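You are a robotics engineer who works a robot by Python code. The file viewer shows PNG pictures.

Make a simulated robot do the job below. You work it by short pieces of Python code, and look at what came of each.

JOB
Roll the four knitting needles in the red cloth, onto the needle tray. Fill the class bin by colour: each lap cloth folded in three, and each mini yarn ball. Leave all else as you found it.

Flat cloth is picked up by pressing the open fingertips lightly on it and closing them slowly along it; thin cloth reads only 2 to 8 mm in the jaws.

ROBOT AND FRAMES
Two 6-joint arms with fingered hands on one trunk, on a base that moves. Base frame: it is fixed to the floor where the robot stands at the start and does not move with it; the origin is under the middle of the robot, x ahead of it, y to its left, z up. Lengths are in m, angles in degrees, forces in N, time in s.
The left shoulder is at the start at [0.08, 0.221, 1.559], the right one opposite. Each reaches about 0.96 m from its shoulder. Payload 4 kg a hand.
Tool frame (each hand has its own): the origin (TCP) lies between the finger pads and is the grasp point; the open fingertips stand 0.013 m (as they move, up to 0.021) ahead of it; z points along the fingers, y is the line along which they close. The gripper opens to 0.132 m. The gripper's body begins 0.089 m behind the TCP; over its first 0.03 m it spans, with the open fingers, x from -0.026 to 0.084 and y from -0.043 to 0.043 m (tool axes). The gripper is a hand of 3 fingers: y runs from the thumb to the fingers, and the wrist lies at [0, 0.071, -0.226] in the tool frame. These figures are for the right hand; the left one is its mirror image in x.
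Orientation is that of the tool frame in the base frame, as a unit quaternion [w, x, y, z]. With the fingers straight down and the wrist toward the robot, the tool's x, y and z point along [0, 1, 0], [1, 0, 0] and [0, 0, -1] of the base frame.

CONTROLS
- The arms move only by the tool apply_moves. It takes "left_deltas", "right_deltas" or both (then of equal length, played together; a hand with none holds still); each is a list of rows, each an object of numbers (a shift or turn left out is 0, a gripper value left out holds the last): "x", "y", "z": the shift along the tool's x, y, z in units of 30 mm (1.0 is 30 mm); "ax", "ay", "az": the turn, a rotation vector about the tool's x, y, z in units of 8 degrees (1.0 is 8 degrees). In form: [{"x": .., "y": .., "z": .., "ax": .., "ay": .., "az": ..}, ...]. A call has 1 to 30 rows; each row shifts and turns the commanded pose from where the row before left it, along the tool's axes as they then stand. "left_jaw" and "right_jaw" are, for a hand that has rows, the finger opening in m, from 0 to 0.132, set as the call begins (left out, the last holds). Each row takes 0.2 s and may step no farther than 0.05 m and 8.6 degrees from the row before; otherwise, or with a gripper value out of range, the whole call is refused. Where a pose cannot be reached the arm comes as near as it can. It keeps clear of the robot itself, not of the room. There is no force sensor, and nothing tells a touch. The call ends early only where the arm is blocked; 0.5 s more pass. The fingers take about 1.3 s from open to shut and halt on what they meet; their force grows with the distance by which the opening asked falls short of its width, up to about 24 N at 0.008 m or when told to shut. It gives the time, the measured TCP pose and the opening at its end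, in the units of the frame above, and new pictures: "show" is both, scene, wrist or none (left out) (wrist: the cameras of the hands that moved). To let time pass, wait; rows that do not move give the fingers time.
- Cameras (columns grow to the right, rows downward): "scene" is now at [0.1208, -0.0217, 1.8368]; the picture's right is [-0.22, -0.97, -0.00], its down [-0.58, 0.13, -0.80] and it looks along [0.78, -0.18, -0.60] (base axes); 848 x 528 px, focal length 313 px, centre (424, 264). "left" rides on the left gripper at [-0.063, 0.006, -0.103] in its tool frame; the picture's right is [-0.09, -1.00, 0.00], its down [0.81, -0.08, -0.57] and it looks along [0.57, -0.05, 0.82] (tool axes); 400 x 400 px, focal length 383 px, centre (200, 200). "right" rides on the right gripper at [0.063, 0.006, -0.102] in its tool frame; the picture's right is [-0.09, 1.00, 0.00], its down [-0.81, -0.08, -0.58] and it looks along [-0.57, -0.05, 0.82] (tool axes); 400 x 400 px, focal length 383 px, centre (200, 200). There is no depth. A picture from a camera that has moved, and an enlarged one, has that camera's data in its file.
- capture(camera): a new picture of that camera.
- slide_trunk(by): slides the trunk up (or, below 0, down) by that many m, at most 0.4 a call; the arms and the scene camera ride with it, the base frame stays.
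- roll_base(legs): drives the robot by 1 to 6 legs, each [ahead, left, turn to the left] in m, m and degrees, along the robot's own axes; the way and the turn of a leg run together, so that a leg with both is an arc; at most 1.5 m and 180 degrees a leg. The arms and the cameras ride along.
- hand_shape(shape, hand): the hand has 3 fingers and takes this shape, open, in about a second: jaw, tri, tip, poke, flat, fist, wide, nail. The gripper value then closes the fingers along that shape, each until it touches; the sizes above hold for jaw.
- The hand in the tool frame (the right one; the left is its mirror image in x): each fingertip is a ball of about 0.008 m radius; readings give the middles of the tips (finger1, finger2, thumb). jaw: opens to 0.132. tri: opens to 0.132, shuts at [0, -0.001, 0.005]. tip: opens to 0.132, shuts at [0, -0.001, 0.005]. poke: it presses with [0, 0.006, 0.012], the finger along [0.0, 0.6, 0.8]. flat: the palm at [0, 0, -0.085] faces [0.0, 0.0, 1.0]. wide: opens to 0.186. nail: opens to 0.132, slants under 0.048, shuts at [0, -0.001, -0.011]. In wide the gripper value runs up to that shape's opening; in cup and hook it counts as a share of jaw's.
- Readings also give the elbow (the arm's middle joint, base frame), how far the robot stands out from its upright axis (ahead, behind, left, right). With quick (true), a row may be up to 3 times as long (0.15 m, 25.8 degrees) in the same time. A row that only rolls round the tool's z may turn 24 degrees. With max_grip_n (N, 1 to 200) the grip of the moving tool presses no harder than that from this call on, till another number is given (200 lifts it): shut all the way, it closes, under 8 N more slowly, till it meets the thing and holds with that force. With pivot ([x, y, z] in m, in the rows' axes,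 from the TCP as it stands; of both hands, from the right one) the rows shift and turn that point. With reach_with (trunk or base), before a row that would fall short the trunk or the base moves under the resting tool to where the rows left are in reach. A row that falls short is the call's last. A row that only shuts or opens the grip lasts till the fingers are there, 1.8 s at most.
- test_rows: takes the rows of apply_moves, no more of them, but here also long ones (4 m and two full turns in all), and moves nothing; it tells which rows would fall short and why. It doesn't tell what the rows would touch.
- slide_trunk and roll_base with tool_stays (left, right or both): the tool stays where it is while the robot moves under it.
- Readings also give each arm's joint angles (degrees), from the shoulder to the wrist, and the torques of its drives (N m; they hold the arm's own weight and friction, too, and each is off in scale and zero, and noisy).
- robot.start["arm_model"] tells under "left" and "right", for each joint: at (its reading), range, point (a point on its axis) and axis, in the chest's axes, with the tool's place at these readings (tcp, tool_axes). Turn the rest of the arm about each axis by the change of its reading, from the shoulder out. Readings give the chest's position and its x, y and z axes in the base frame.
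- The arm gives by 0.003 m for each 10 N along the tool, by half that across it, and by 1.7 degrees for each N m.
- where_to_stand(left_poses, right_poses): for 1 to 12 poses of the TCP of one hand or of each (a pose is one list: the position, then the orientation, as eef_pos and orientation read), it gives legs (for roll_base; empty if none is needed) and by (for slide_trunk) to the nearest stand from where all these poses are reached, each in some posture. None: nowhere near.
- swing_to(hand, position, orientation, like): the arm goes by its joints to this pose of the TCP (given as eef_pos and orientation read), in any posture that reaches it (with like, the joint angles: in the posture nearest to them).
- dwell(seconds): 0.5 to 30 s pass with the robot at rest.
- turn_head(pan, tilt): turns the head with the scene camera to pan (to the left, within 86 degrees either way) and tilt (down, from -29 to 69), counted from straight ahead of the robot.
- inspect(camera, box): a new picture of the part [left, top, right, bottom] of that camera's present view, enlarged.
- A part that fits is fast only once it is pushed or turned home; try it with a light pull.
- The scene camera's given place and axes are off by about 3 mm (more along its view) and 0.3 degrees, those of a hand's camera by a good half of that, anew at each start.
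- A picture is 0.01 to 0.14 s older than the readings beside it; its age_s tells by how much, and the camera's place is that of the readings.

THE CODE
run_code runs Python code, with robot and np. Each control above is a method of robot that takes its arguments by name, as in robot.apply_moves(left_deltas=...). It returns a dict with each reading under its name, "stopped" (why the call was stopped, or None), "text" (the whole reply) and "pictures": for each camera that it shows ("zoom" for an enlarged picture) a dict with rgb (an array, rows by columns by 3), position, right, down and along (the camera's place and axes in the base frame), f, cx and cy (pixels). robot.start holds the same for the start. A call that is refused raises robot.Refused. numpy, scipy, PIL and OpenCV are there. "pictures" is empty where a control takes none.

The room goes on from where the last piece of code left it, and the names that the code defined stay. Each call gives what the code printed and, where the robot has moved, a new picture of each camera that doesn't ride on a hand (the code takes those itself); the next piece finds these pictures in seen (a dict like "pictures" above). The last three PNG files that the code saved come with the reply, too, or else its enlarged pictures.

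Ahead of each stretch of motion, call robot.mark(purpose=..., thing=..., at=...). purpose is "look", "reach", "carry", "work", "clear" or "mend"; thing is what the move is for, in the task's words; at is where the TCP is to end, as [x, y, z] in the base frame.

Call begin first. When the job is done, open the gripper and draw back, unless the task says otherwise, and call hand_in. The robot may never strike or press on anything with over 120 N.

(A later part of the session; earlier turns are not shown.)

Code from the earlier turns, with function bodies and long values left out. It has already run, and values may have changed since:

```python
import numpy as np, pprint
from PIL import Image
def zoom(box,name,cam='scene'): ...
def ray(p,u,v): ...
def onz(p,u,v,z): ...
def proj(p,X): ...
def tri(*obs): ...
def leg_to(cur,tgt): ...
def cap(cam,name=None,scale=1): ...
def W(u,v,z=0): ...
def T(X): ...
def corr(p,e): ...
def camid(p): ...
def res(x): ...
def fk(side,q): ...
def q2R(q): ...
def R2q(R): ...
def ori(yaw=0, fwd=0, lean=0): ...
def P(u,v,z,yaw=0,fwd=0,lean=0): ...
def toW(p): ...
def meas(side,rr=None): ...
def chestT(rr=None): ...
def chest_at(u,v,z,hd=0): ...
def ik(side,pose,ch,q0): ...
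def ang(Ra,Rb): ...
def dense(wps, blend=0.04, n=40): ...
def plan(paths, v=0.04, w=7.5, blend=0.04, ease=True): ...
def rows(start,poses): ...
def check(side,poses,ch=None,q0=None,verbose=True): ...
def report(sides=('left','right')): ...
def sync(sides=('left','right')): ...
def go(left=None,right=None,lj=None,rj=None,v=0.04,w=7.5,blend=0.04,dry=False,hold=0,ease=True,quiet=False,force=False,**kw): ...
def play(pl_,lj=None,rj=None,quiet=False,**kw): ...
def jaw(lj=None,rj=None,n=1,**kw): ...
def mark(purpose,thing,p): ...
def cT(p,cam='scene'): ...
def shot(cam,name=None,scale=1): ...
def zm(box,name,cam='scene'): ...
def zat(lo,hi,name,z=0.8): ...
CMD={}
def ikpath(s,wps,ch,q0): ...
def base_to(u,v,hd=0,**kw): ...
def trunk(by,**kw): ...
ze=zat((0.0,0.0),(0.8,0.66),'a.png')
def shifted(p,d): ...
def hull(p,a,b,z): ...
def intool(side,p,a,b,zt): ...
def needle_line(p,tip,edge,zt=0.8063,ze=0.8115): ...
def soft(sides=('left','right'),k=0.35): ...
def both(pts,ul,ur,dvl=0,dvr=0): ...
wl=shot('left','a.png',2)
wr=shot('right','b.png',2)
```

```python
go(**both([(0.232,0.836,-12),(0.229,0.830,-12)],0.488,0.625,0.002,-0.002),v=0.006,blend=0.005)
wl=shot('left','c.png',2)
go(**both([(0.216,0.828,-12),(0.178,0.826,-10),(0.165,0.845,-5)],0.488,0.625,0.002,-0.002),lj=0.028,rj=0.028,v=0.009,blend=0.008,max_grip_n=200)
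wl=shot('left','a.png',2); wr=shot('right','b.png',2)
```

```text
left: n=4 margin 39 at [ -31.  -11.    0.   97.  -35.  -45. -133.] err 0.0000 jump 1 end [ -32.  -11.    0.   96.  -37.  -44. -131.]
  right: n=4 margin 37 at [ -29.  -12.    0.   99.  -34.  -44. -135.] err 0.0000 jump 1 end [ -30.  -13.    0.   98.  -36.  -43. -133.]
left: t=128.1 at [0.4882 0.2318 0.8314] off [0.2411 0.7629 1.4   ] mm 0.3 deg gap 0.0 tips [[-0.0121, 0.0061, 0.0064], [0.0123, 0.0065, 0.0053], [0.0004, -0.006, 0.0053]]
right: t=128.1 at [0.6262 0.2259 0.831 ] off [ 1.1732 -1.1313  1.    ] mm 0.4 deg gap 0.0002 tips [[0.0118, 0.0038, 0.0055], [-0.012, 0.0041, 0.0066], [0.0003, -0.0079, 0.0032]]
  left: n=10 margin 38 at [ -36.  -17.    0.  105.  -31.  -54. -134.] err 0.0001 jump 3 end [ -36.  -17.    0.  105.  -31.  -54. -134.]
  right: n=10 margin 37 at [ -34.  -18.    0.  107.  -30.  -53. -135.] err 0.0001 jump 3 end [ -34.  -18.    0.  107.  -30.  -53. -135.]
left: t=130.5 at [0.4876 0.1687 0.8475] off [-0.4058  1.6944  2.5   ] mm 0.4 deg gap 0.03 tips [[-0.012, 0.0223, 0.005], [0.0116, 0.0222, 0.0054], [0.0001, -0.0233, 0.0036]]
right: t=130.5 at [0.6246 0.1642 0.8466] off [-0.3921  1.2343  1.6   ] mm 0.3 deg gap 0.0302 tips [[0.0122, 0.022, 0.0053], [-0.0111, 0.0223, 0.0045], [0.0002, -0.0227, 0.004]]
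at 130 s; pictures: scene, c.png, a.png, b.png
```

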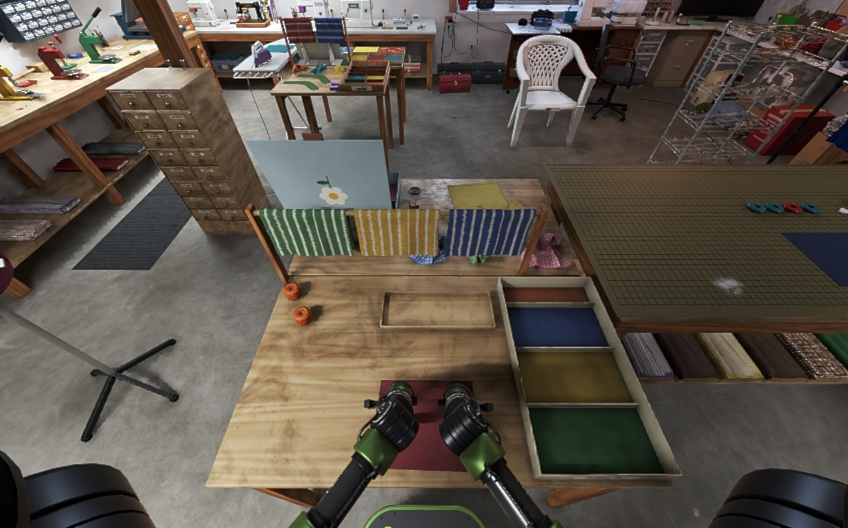

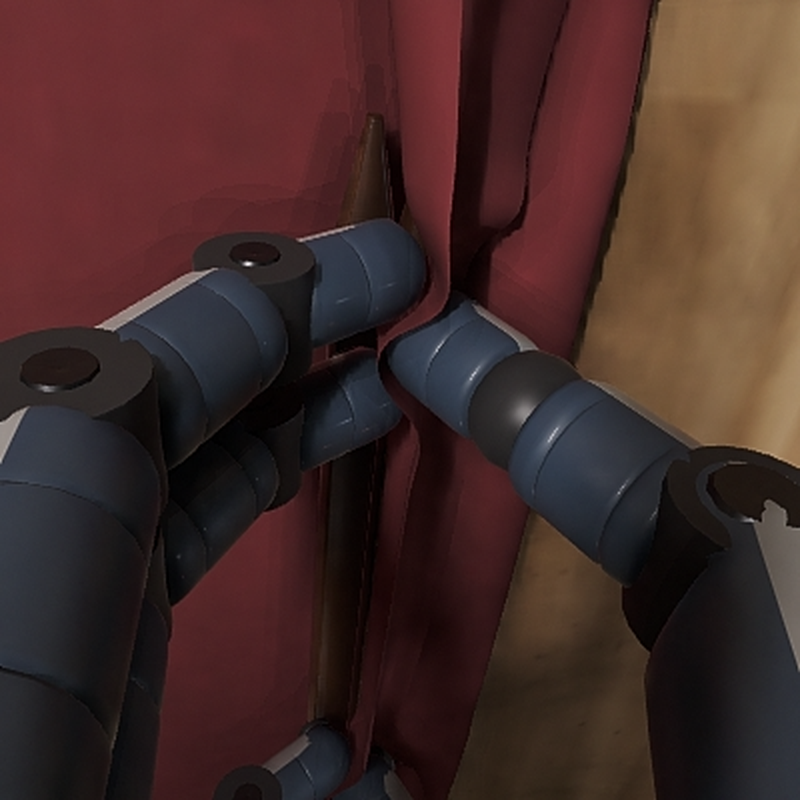

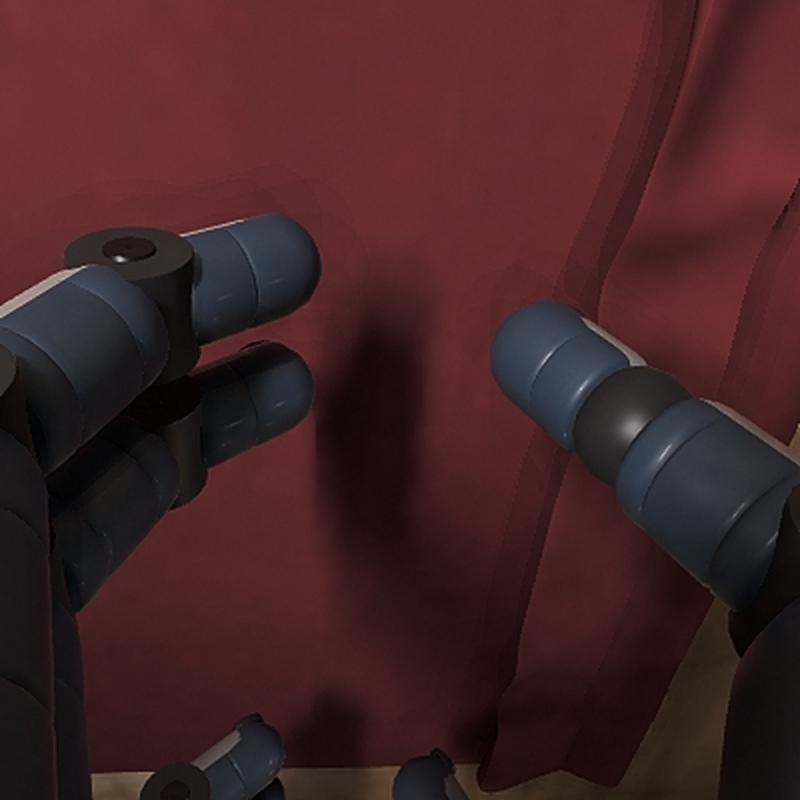

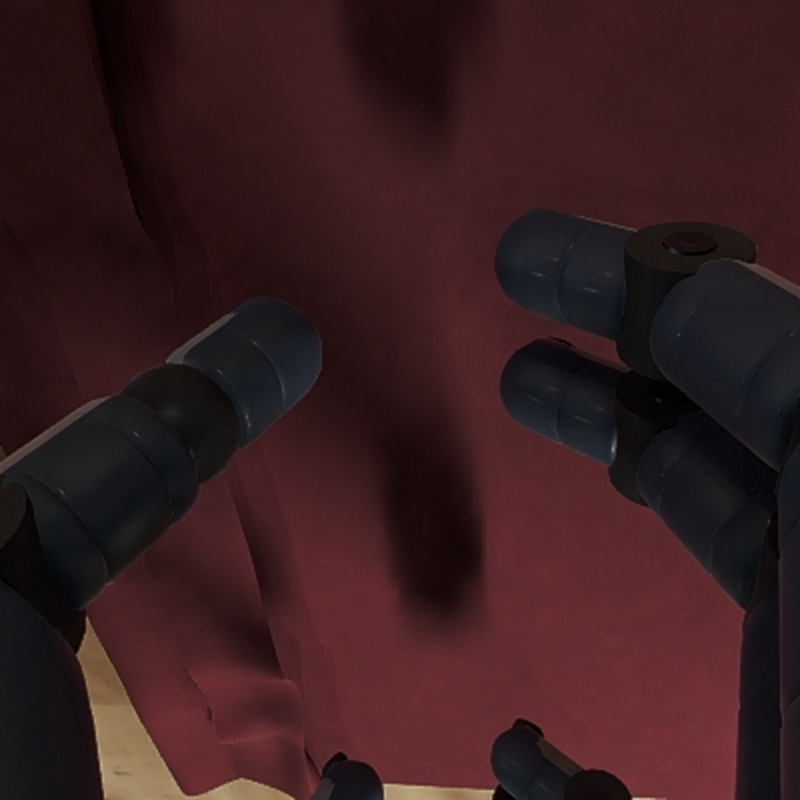

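```python
soft()
mark('reach','near edge of the red cloth',P(0.62,0.085,0.8135))
Lp=[P(0.478,0.11,0.848,-180,0),P(0.474,0.092,0.832,-180,0)];Rp=[P(0.621,0.105,0.848,180,0),P(0.62,0.086,0.832,180,0)]
pl_=go(left=Lp,right=Rp,v=0.025,dry=True)
print(robot.test_rows(left_deltas=rows(CMD['left'],pl_['left']),right_deltas=rows(CMD['right'],pl_['right']))['text'])
go(left=Lp,right=Rp,v=0.025,lj=0.06,rj=0.06)
wl=shot('left','a.png',2); wr=shot('right','b.png',2)
zh=zat((0.38,0.15),(0.73,0.33),'c.png')
```

```text
left: n=5 margin 36 at [ -41.  -23.    0.  111.  -29.  -58. -130.] err 0.0002 jump 3 end [ -42.  -24.    0.  110.  -30.  -58. -128.]
  right: n=5 margin 36 at [ -39.  -22.    0.  111.  -29.  -59. -132.] err 0.0001 jump 4 end [ -44.  -25.    0.  110.  -31.  -59. -126.]
every row is in reach
left fingertips at the last pose, as now bent (base frame): [[1.412, -0.847, 0.826], [1.436, -0.844, 0.826], [1.418, -0.801, 0.827]]
right fingertips at the last pose, as now bent (base frame): [[1.581, -0.831, 0.827], [1.558, -0.834, 0.826], [1.564, -0.788, 0.828]]
  left: n=5 margin 36 at [ -41.  -23.    0.  111.  -29.  -58. -130.] err 0.0002 jump 3 end [ -42.  -24.    0.  110.  -30.  -58. -128.]
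  right: n=5 margin 36 at [ -39.  -22.    0.  111.  -29.  -59. -132.] err 0.0001 jump 4 end [ -44.  -25.    0.  110.  -31.  -59. -126.]
left: t=132.0 at [0.474  0.0892 0.8325] off [-0.0393 -2.8008  0.5   ] mm 0.2 deg gap 0.0599 tips [[-0.0119, 0.0378, 0.0057], [0.0127, 0.0381, 0.0047], [0.0, -0.0388, 0.0039]]
right: t=132.0 at [0.6221 0.0842 0.8314] off [ 2.0959 -1.8368 -0.6   ] mm 0.3 deg gap 0.0596 tips [[0.0119, 0.038, 0.0054], [-0.0121, 0.0383, 0.0049], [-0.0002, -0.0398, 0.0043]]
at 132 s; pictures: scene, a.png, b.png, c.png
```

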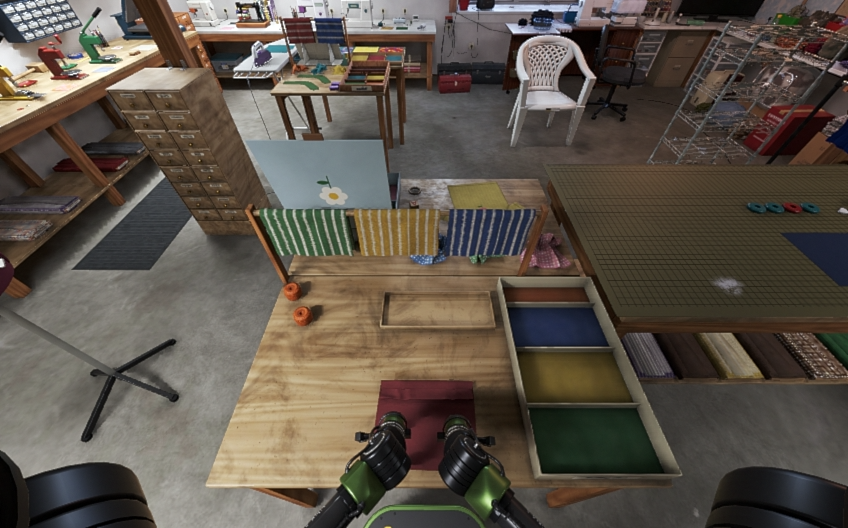

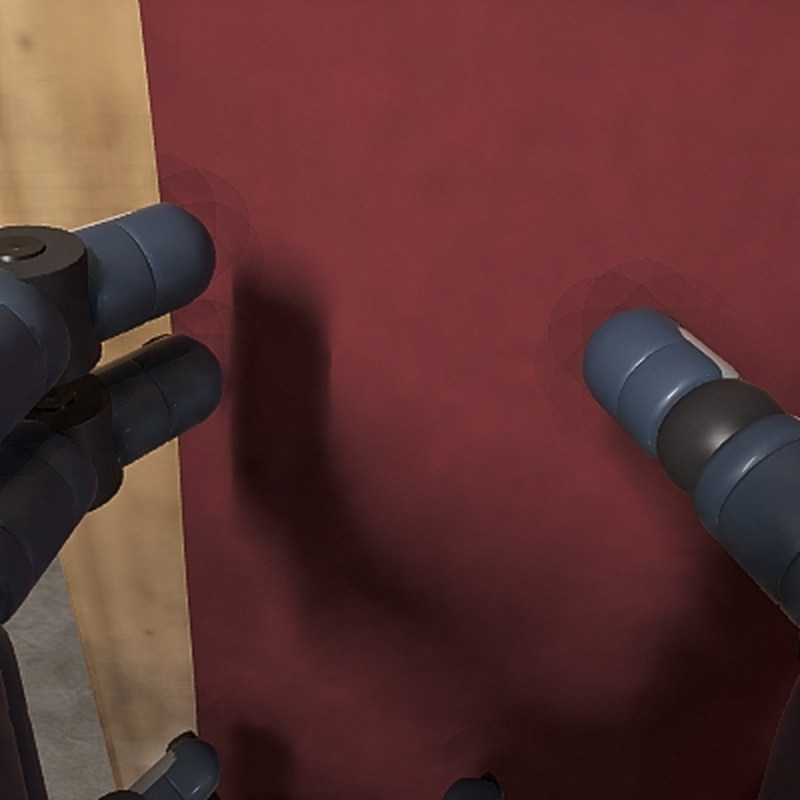

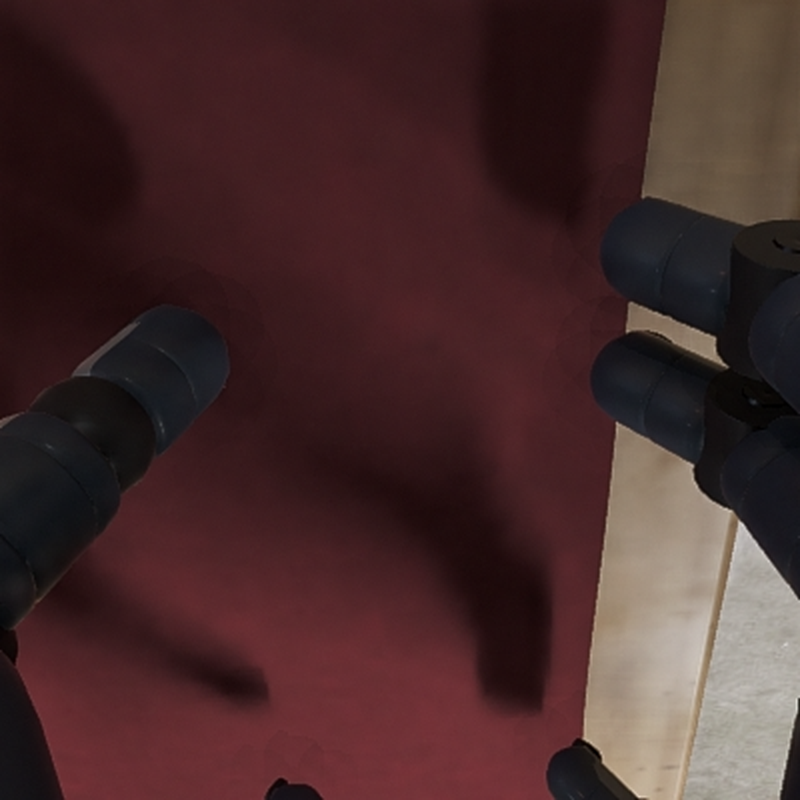

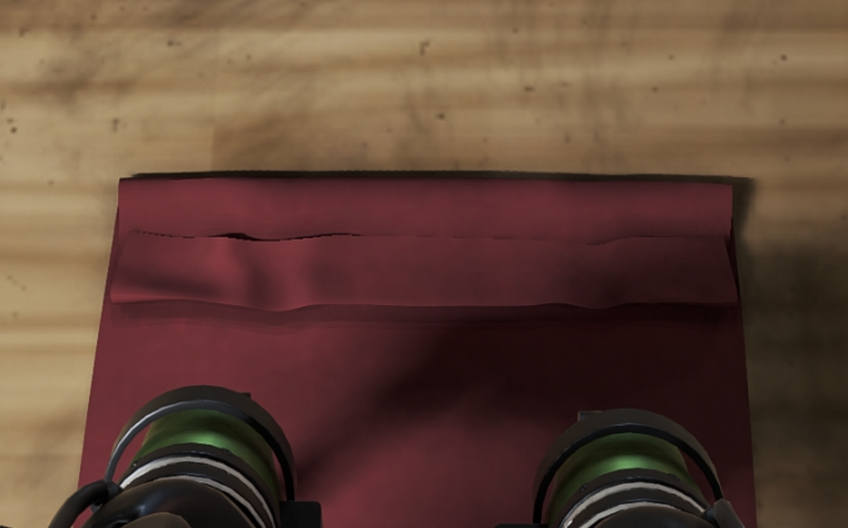

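```python
eL=hull(wl,168,290,0.803); eR=hull(wr,631,290,0.803); print(eL,eR)
print('pack',[onz(zh,*p,0.815) for p in ((120,179),(732,185),(111,300),(738,302),(400,236))])
soft()
vL=eL[1]+0.046; vR=eR[1]+0.046
go(left=[P(0.474,vL,0.8125,-180,0)],right=[P(0.62,vR,0.8125,180,0)],v=0.007)
jaw(0.0,0.0,max_grip_n=7)
wl=shot('left','a.png',2); wr=shot('right','b.png',2)
zh=zat((0.38,0.15),(0.73,0.33),'c.png')
```

```text
[0.4825 0.0472 0.803 ] [0.6151 0.0423 0.803 ]
pack [array([0.4177, 0.2668, 0.815 ]), array([0.691 , 0.2659, 0.815 ]), array([0.419 , 0.2142, 0.815 ]), array([0.6885, 0.2151, 0.815 ]), array([0.543 , 0.2424, 0.815 ])]
  left: n=4 margin 37 at [ -42.  -24.    0.  110.  -31.  -57. -128.] err 0.0001 jump 1 end [ -42.  -24.    0.  106.  -31.  -55. -127.]
  right: n=4 margin 38 at [ -44.  -25.    0.  109.  -32.  -58. -125.] err 0.0001 jump 1 end [ -43.  -24.    0.  106.  -32.  -56. -124.]
left: t=133.1 at [0.4741 0.0944 0.8147] off [0.0537 1.1916 2.2   ] mm 0.3 deg gap 0.0599 tips [[-0.0119, 0.0378, 0.0057], [0.0127, 0.0381, 0.0047], [0.0, -0.0388, 0.0039]]
right: t=133.1 at [0.6189 0.089  0.8148] off [-1.0888  0.6902  2.3   ] mm 0.3 deg gap 0.0599 tips [[0.0119, 0.038, 0.0054], [-0.0121, 0.0383, 0.0049], [-0.0002, -0.0398, 0.0043]]
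left: t=134.2 at [0.4765 0.0943 0.8151] off [2.459  1.0724 2.6   ] mm 0.0 deg gap 0.042 tips [[-0.0118, 0.0297, 0.0054], [0.012, 0.0301, 0.0056], [-0.0002, -0.0299, 0.0038]]
right: t=134.2 at [0.6186 0.0891 0.8147] off [-1.3862  0.7299  2.2   ] mm 0.2 deg gap 0.0416 tips [[0.0126, 0.0275, 0.005], [-0.0115, 0.0287, 0.0049], [0.0, -0.0282, 0.0045]]
at 135 s; pictures: scene, a.png, b.png, c.png
```

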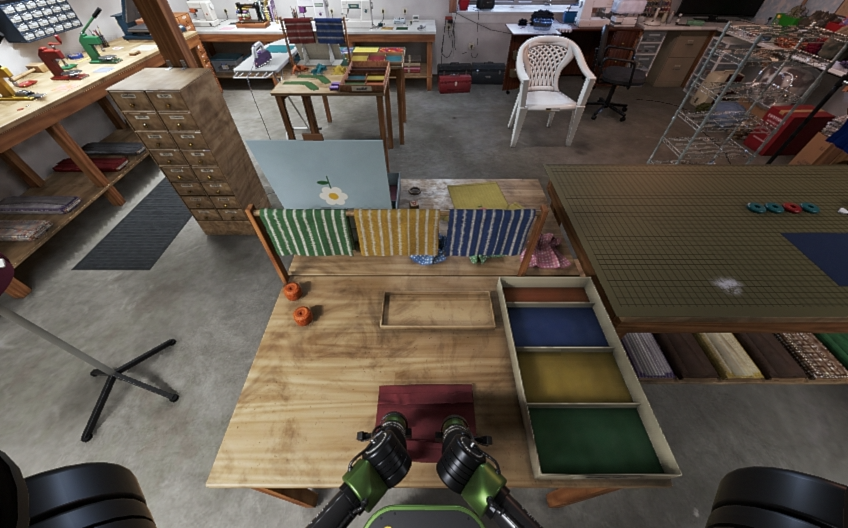

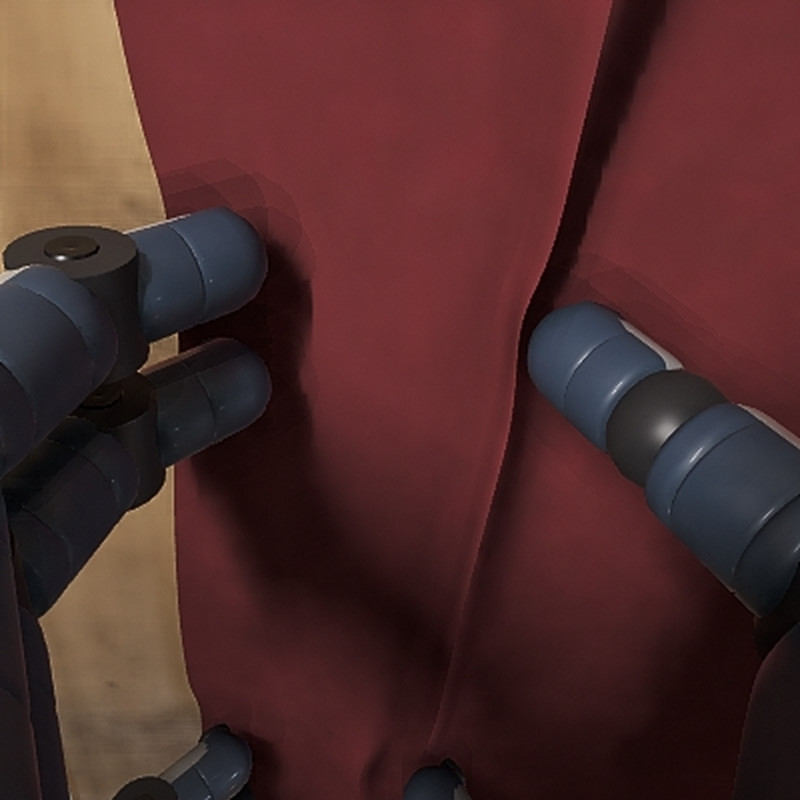

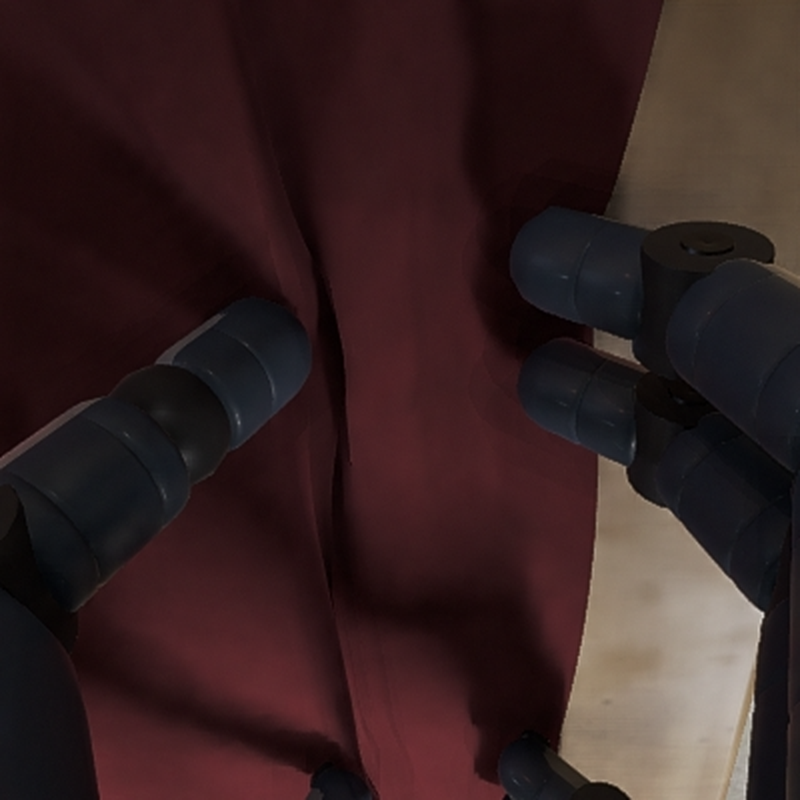

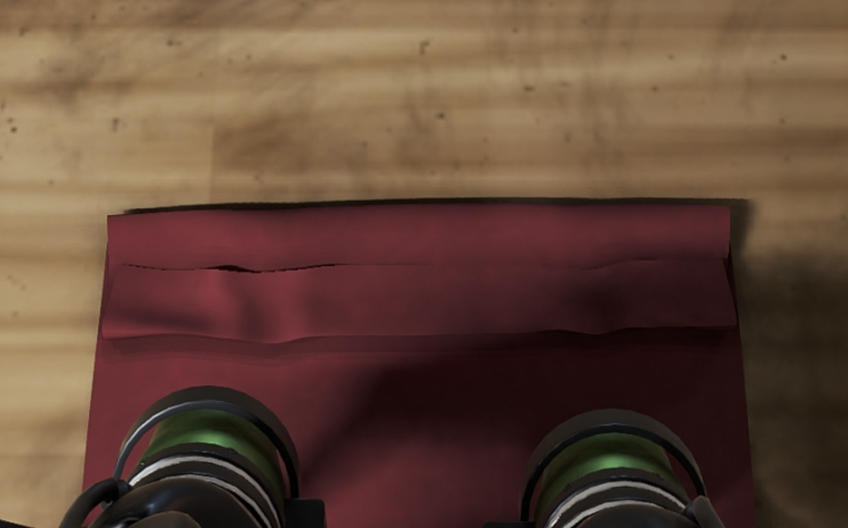

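```python
wl=shot('left','a.png',2); wr=shot('right','b.png',2)
zh=zat((0.38,0.15),(0.73,0.33),'c.png')
```

```text
at 136 s; pictures: a.png, b.png, c.png
```

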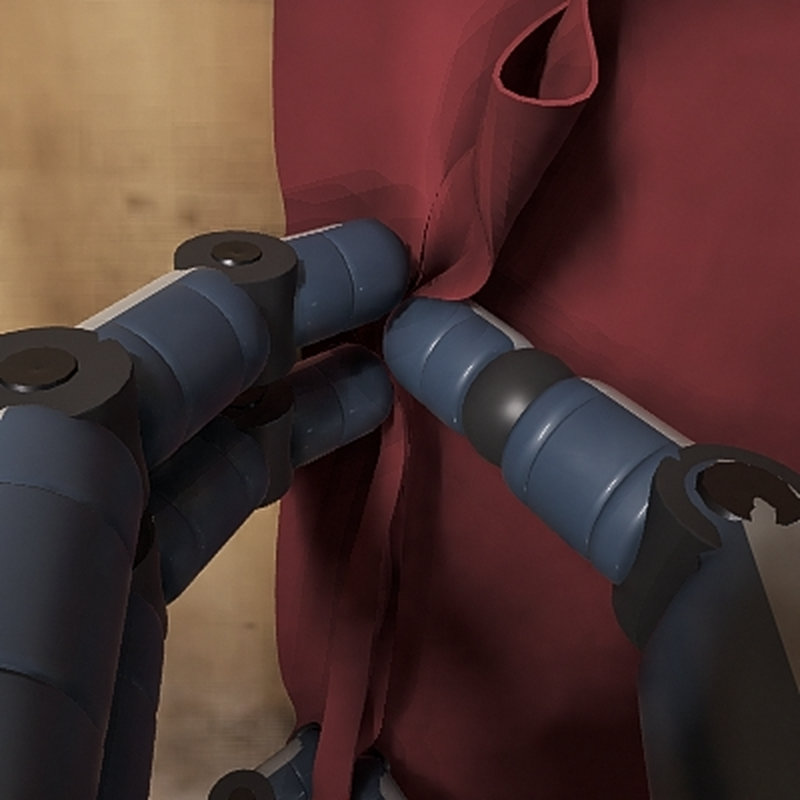

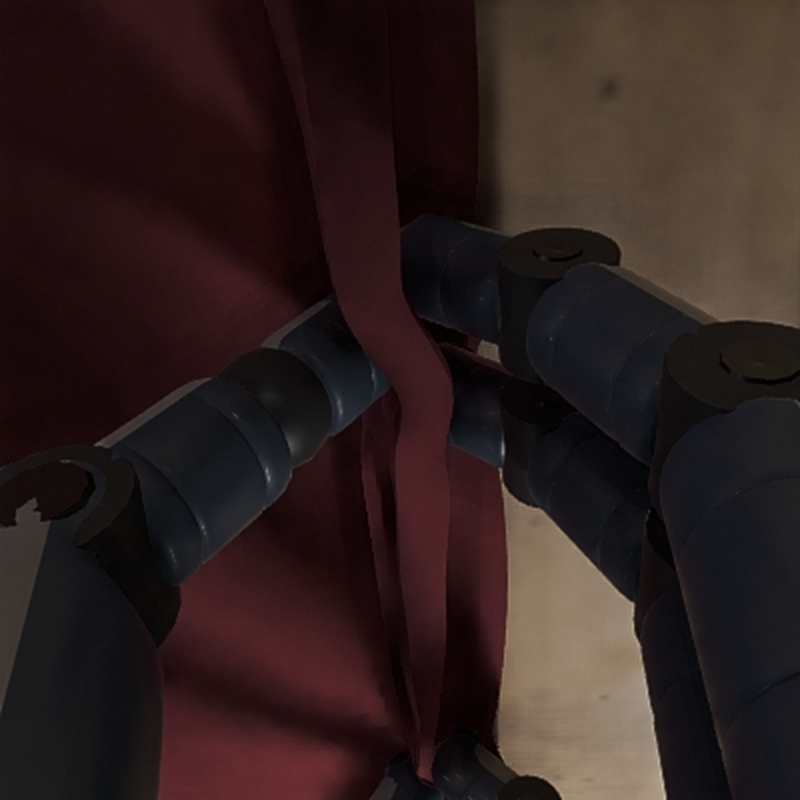

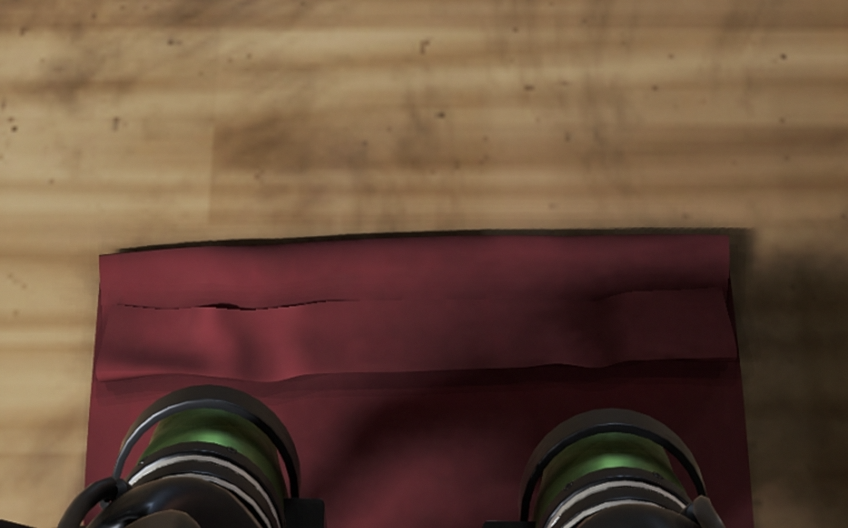

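```python
print('pack',[onz(zh,*p,0.815) for p in ((100,255),(728,237),(96,381),(737,358))])
mark('work','red cloth',P(0.62,0.29,0.835))
go(left=[P(0.475,0.098,0.84,-180,0),P(0.476,0.125,0.877,-180,-4)],right=[P(0.62,0.093,0.84,180,0),P(0.62,0.122,0.88,180,-4)],v=0.016,blend=0.015)
wl=shot('left','a.png',2); wr=shot('right','b.png',2)
```

```text
pack [array([0.412 , 0.2325, 0.815 ]), array([0.6869, 0.2422, 0.815 ]), array([0.4158, 0.1804, 0.815 ]), array([0.6857, 0.1914, 0.815 ])]
  left: n=6 margin 32 at [ -39.  -23.    0.  115.  -30.  -60. -134.] err 0.0001 jump 3 end [ -39.  -23.    0.  115.  -30.  -60. -134.]
  right: n=6 margin 31 at [ -40.  -23.    0.  116.  -31.  -61. -133.] err 0.0002 jump 3 end [ -40.  -23.    0.  116.  -31.  -61. -133.]
left: t=138.3 at [0.4772 0.1267 0.8762] off [ 1.2484  1.6938 -0.8   ] mm 0.2 deg gap 0.0 tips [[-0.012, 0.0054, 0.006], [0.0121, 0.0086, 0.0061], [-0.0006, -0.0054, 0.0047]]
right: t=138.3 at [0.62   0.1229 0.881 ] off [-0.0019  0.8807  1.    ] mm 0.1 deg gap 0.0 tips [[0.0116, 0.0043, 0.0054], [-0.0118, 0.0047, 0.0061], [-0.0004, -0.0059, 0.0051]]
at 138 s; pictures: scene, a.png, b.png
```

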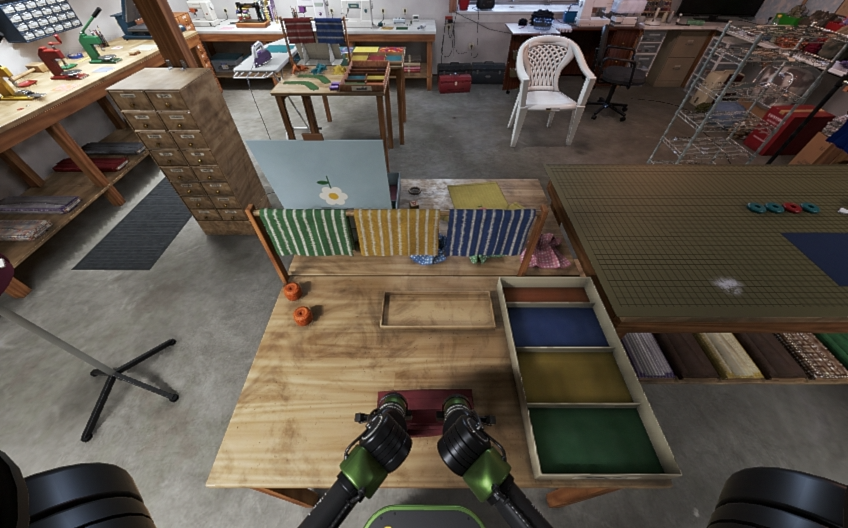

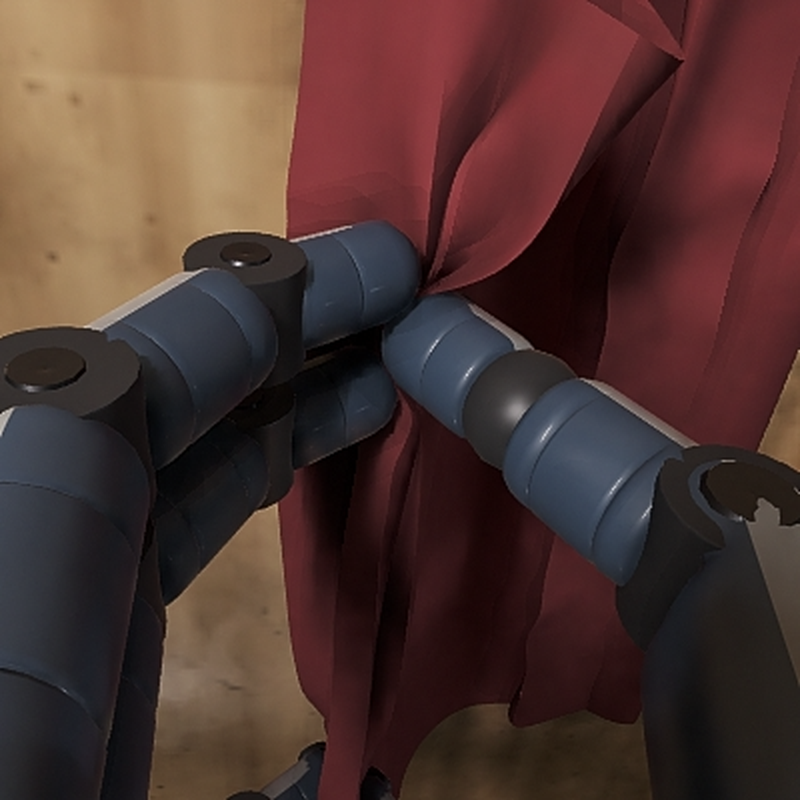

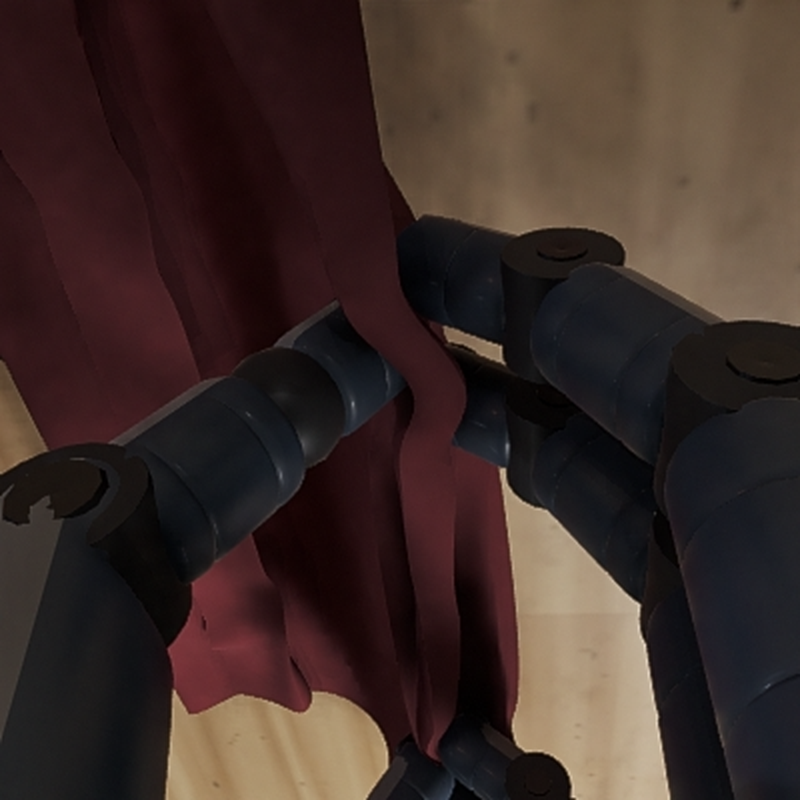

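```python
go(left=[P(0.478,0.18,0.903,-180,-6),P(0.481,0.24,0.882,-180,-4),P(0.483,0.272,0.845,-180,0)],right=[P(0.621,0.185,0.912,180,-6),P(0.623,0.252,0.888,180,-4),P(0.625,0.288,0.845,180,0)],v=0.02,blend=0.025)
wl=shot('left','a.png',2); wr=shot('right','b.png',2)
zh=zat((0.38,0.13),(0.73,0.36),'c.png')
```

```text
left: n=11 margin 22 at [ -24.   -1.    0.   91.  -19.  -55. -150.] err 0.0002 jump 4 end [ -24.   -1.    0.   91.  -19.  -55. -150.]
  right: n=11 margin 20 at [ -22.    1.    0.   89.  -17.  -54. -152.] err 0.0002 jump 5 end [ -22.    1.    0.   89.  -17.  -54. -152.]
left: t=141.2 at [0.4833 0.2738 0.8439] off [ 0.2558  1.7914 -1.1   ] mm 0.3 deg gap 0.0 tips [[-0.012, 0.0054, 0.006], [0.0121, 0.0086, 0.0061], [-0.0006, -0.0054, 0.0047]]
right: t=141.2 at [0.624  0.2878 0.8447] off [-0.9555 -0.2058 -0.3   ] mm 0.1 deg gap 0.0 tips [[0.0116, 0.0043, 0.0054], [-0.0118, 0.0047, 0.0061], [-0.0004, -0.0059, 0.0051]]
at 142 s; pictures: scene, a.png, b.png, c.png
```

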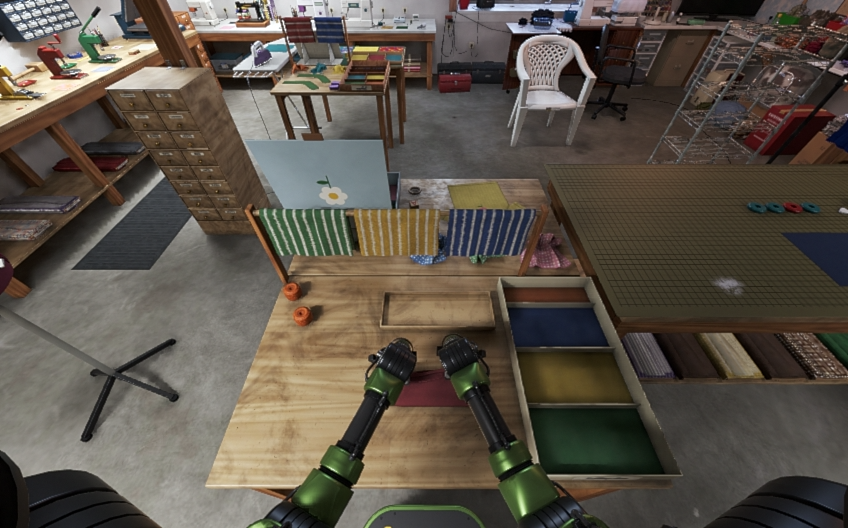

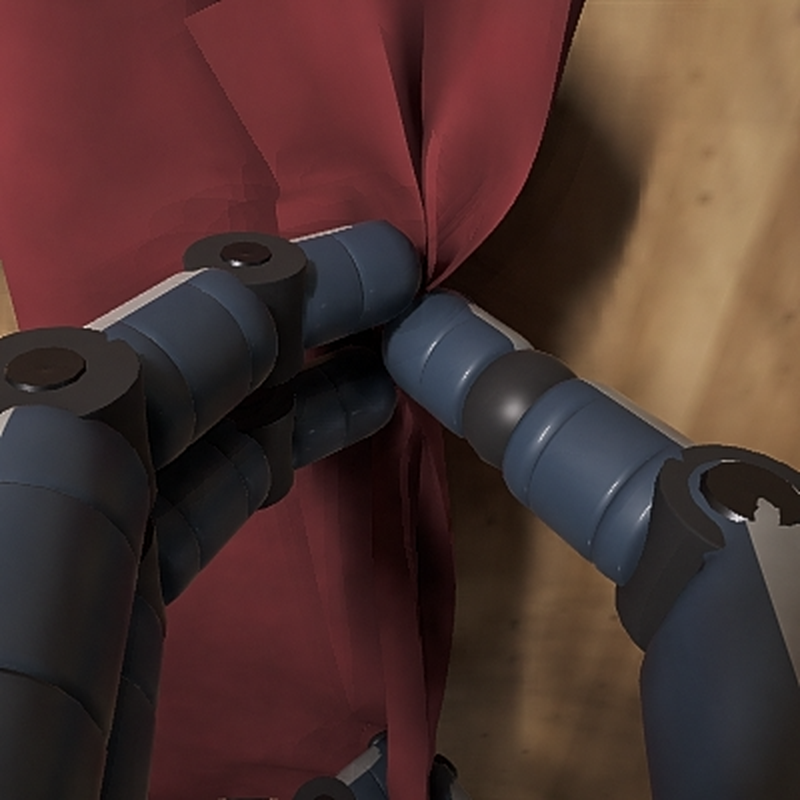

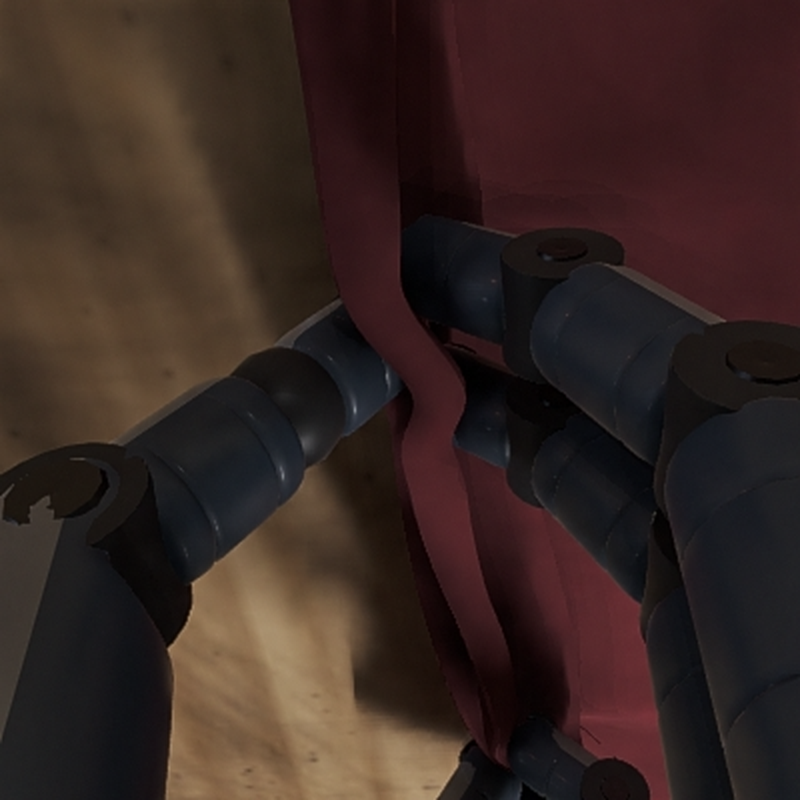

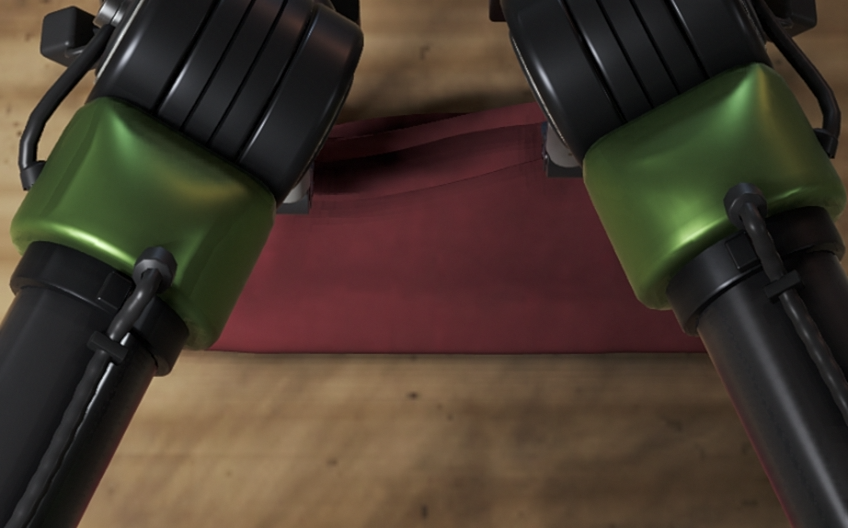

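```python
print([onz(zh,*p,0.808) for p in ((220,351),(420,353),(690,352))], hull(wl,5,270,0.81))
```

```text
[array([0.4653, 0.1961, 0.808 ]), array([0.5518, 0.1958, 0.808 ]), array([0.6686, 0.197 , 0.808 ])] [0.4922 0.1969 0.81  ]
at 142 s; pictures: none, as the robot has not moved
```

```python
def both2(pts,ul,ur,vl,vr):
    return dict(left=[P(ul,vl+p[0],p[1],-180,p[2]) for p in pts],right=[P(ur,vr+p[0],p[1],180,p[2]) for p in pts])
go(**both2([(0.002,0.826,0)],0.483,0.625,0.272,0.288),v=0.008)
go(**both2([(0.018,0.825,-4),(0.032,0.819,-9),(0.095,0.819,-9),(0.105,0.845,-6)],0.483,0.625,0.272,0.288),lj=0.03,rj=0.03,v=[0.009,0.009,0.012,0.015],blend=0.006,max_grip_n=200)
wl=shot('left','a.png',2); wr=shot('right','b.png',2)
zh=zat((0.38,0.13),(0.73,0.40),'c.png')
```

```text
left: n=4 margin 22 at [ -24.   -1.    0.   91.  -19.  -54. -150.] err 0.0001 jump 1 end [ -24.    0.    0.   87.  -19.  -52. -149.]
  right: n=4 margin 20 at [ -22.    1.    0.   89.  -17.  -53. -152.] err 0.0001 jump 2 end [ -22.    2.    0.   85.  -18.  -51. -151.]
left: t=142.8 at [0.4843 0.2775 0.8251] off [ 1.254   3.4919 -0.9   ] mm 0.3 deg gap 0.0 tips [[-0.012, 0.0054, 0.006], [0.0121, 0.0086, 0.0061], [-0.0006, -0.0054, 0.0047]]
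right: t=142.8 at [0.6235 0.2911 0.8263] off [-1.5235  1.0984  0.3   ] mm 0.1 deg gap 0.0 tips [[0.0116, 0.0043, 0.0054], [-0.0118, 0.0047, 0.0061], [-0.0004, -0.0059, 0.0051]]
  left: n=12 margin 21 at [ -20.   12.    0.   75.  -20.  -44. -151.] err 0.0002 jump 3 end [ -20.   12.    0.   75.  -20.  -44. -151.]
  right: n=12 margin 19 at [ -18.   14.    0.   72.  -19.  -43. -153.] err 0.0002 jump 3 end [ -18.   14.    0.   72.  -19.  -43. -153.]
left: t=145.7 at [0.4845 0.3809 0.8436] off [ 1.528   3.8638 -1.4   ] mm 0.4 deg gap 0.0314 tips [[-0.0117, 0.0238, 0.0044], [0.0115, 0.0232, 0.0052], [-0.0003, -0.0234, 0.0046]]
right: t=145.7 at [0.6248 0.3955 0.8456] off [-0.1987  2.5406  0.6   ] mm 0.2 deg gap 0.0308 tips [[0.0122, 0.0229, 0.0048], [-0.0117, 0.023, 0.0052], [0.0004, -0.0241, 0.0043]]
at 146 s; pictures: scene, a.png, b.png, c.png
```

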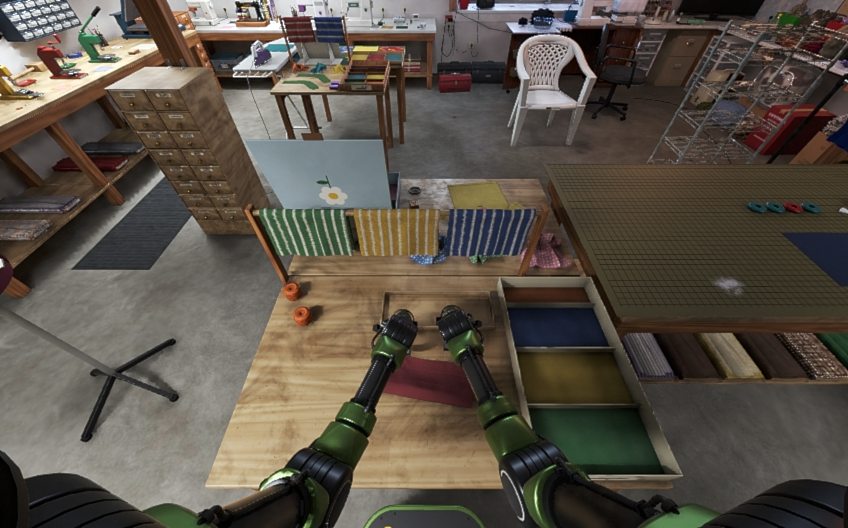

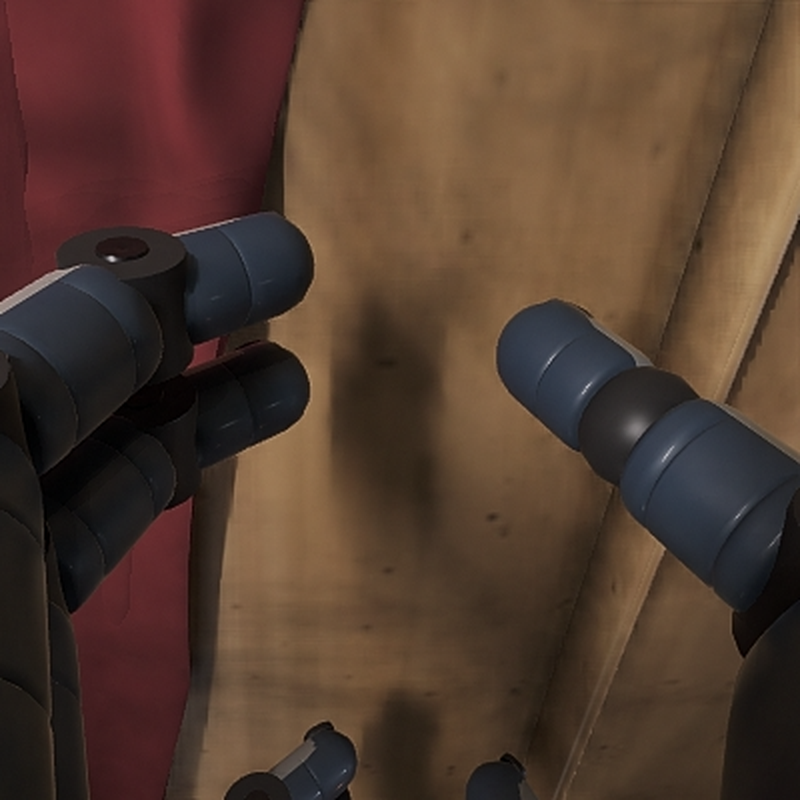

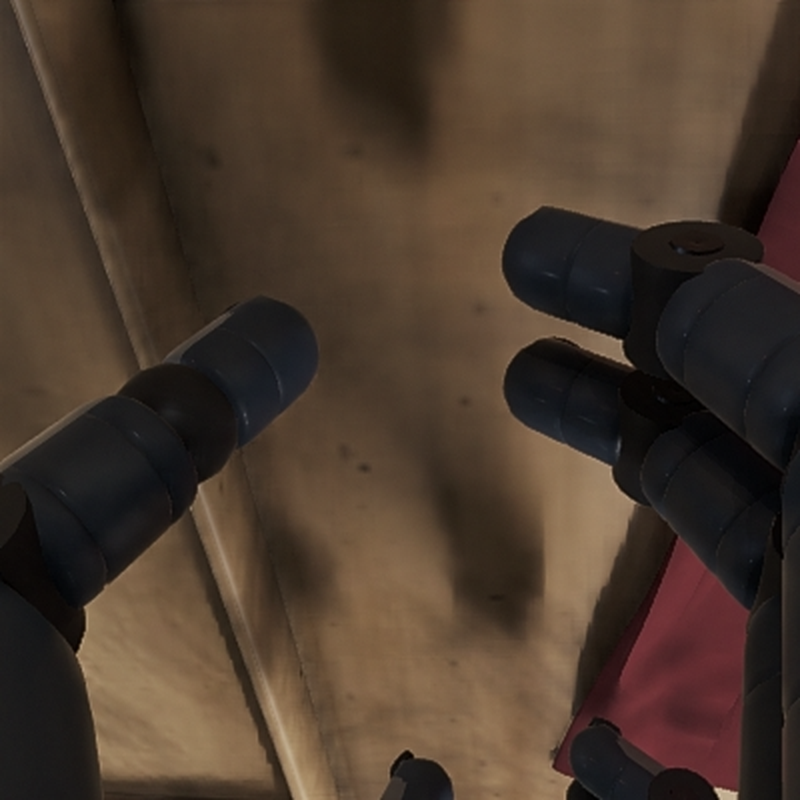

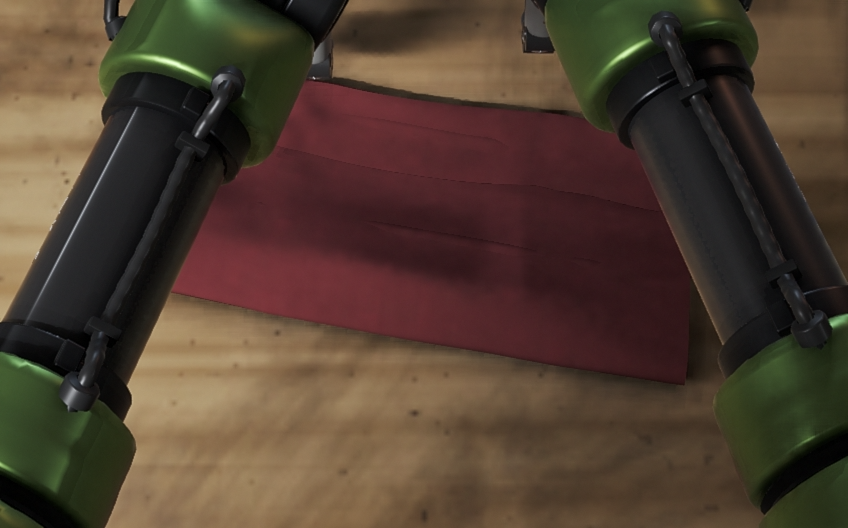

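```python
for nm,pts,z in (('near',((172,292),(420,343),(685,385)),0.807),('farface',((370,222),(480,240),(600,262)),0.814),('edge',((275,147),(400,172),(535,186),(660,211)),0.805),('apex',((320,80),(440,101),(570,112)),0.807)):
    print(nm,[onz(zh,*p,z)[:2] for p in pts])
im=np.array(Image.open('c.png')).astype(float)
def enh(name,lo=None,hi=None,ch=0):
    im=np.array(Image.open(name).convert('RGB')).astype(float); g=im[...,ch]
    m=(im[...,0]>1.5*im[...,1])
    lo,hi=np.percentile(g[m],[1,99.5]); out=np.clip((g-lo)/(hi-lo),0,1)*255
    o=im.copy()*0.6; o[m]=out[m][:,None]; Image.fromarray(o.astype(np.uint8)).save(name)
enh('c.png')
```

```text
near [array([0.4263, 0.2356]), array([0.5516, 0.2115]), array([0.6811, 0.1925])]
farface [array([0.5257, 0.2691]), array([0.5821, 0.2602]), array([0.6427, 0.2494])]
edge [array([0.4739, 0.3129]), array([0.5408, 0.2996]), array([0.6119, 0.2925]), array([0.6766, 0.2796])]
apex [array([0.4965, 0.3503]), array([0.5621, 0.3386]), array([0.6324, 0.3328])]
at 146 s; pictures: c.png
```

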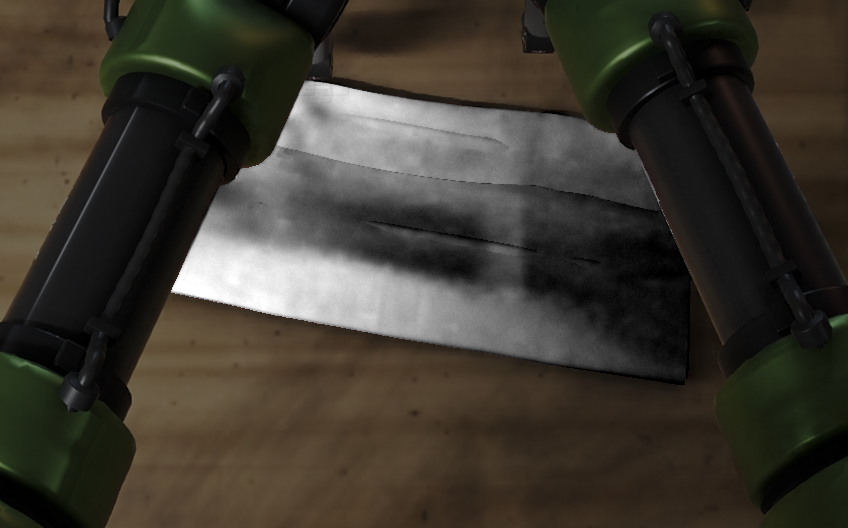

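```python
print('tray',[onz(ze,*p,0.8245) for p in ((466,114),(753,116),(475,29),(739,29))])
print('tray floor',[onz(ze,*p,0.806) for p in ((484,41),(730,41))])
def pair(c,z,yaw=0,fwd=0,h=0.068):
    a=np.radians(yaw); d=np.array([np.cos(a),np.sin(a)])*h
    return P(c[0]-d[0],c[1]-d[1],z,-180+yaw,fwd),P(c[0]+d[0],c[1]+d[1],z,180+yaw,fwd)
seq=[pair((0.552,0.2406),0.85,-9.6),pair((0.552,0.2406),0.813,-9.6),pair((0.56,0.27),0.95,-5),pair((0.59,0.44),0.95,0),pair((0.59,0.55),0.825,0),pair((0.59,0.55),0.89,0)]
for bu,bv,bz in [(0.57,-0.13,1.42),(0.57,-0.12,1.40),(0.57,-0.15,1.38)]:
    ch=chest_at(bu,bv,bz); print(bu,bv,bz)
    pl_=plan({'left':[CMD['left']]+[s[0] for s in seq],'right':[CMD['right']]+[s[1] for s in seq]})
    for s in pl_: check(s,pl_[s],ch)
```

```text
tray [array([0.3985, 0.4483, 0.8245]), array([0.784 , 0.4479, 0.8245]), array([0.3974, 0.5914, 0.8245]), array([0.7851, 0.5941, 0.8245])]
tray floor [array([0.4098, 0.5833, 0.806 ]), array([0.7736, 0.5859, 0.806 ])]
0.57 -0.13 1.42
  left: n=18 margin 12 at [ -25.    1.    0.  117.  -14.  -81. -160.] err 0.0000 jump 29 end [ -18.   29.    0.   69.  -14.  -60. -159.]
  right: n=18 margin 8 at [ -14.   26.    0.   72.  -10.  -60. -164.] err 0.0000 jump 28 end [ -14.   26.    0.   72.  -10.  -60. -164.]
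0.57 -0.12 1.4
  left: n=18 margin 12 at [ -26.    1.    0.  121.  -15.  -85. -160.] err 0.0000 jump 34 end [ -19.   27.    0.   74.  -13.  -64. -160.]
  right: n=18 margin 7 at [ -14.   25.    0.   78.  -10.  -64. -165.] err 0.0001 jump 32 end [ -14.   25.    0.   78.  -10.  -64. -165.]
0.57 -0.15 1.38
  left: n=18 margin 9 at [ -25.    1.    0.  125.  -14.  -88. -163.] err 0.0000 jump 32 end [ -18.   32.    0.   69.  -13.  -63. -161.]
  right: n=18 margin 7 at [ -13.   30.    0.   72.   -9.  -64. -165.] err 0.0001 jump 31 end [ -13.   30.    0.   72.   -9.  -64. -165.]
at 146 s; pictures: none, as the robot has not moved
```

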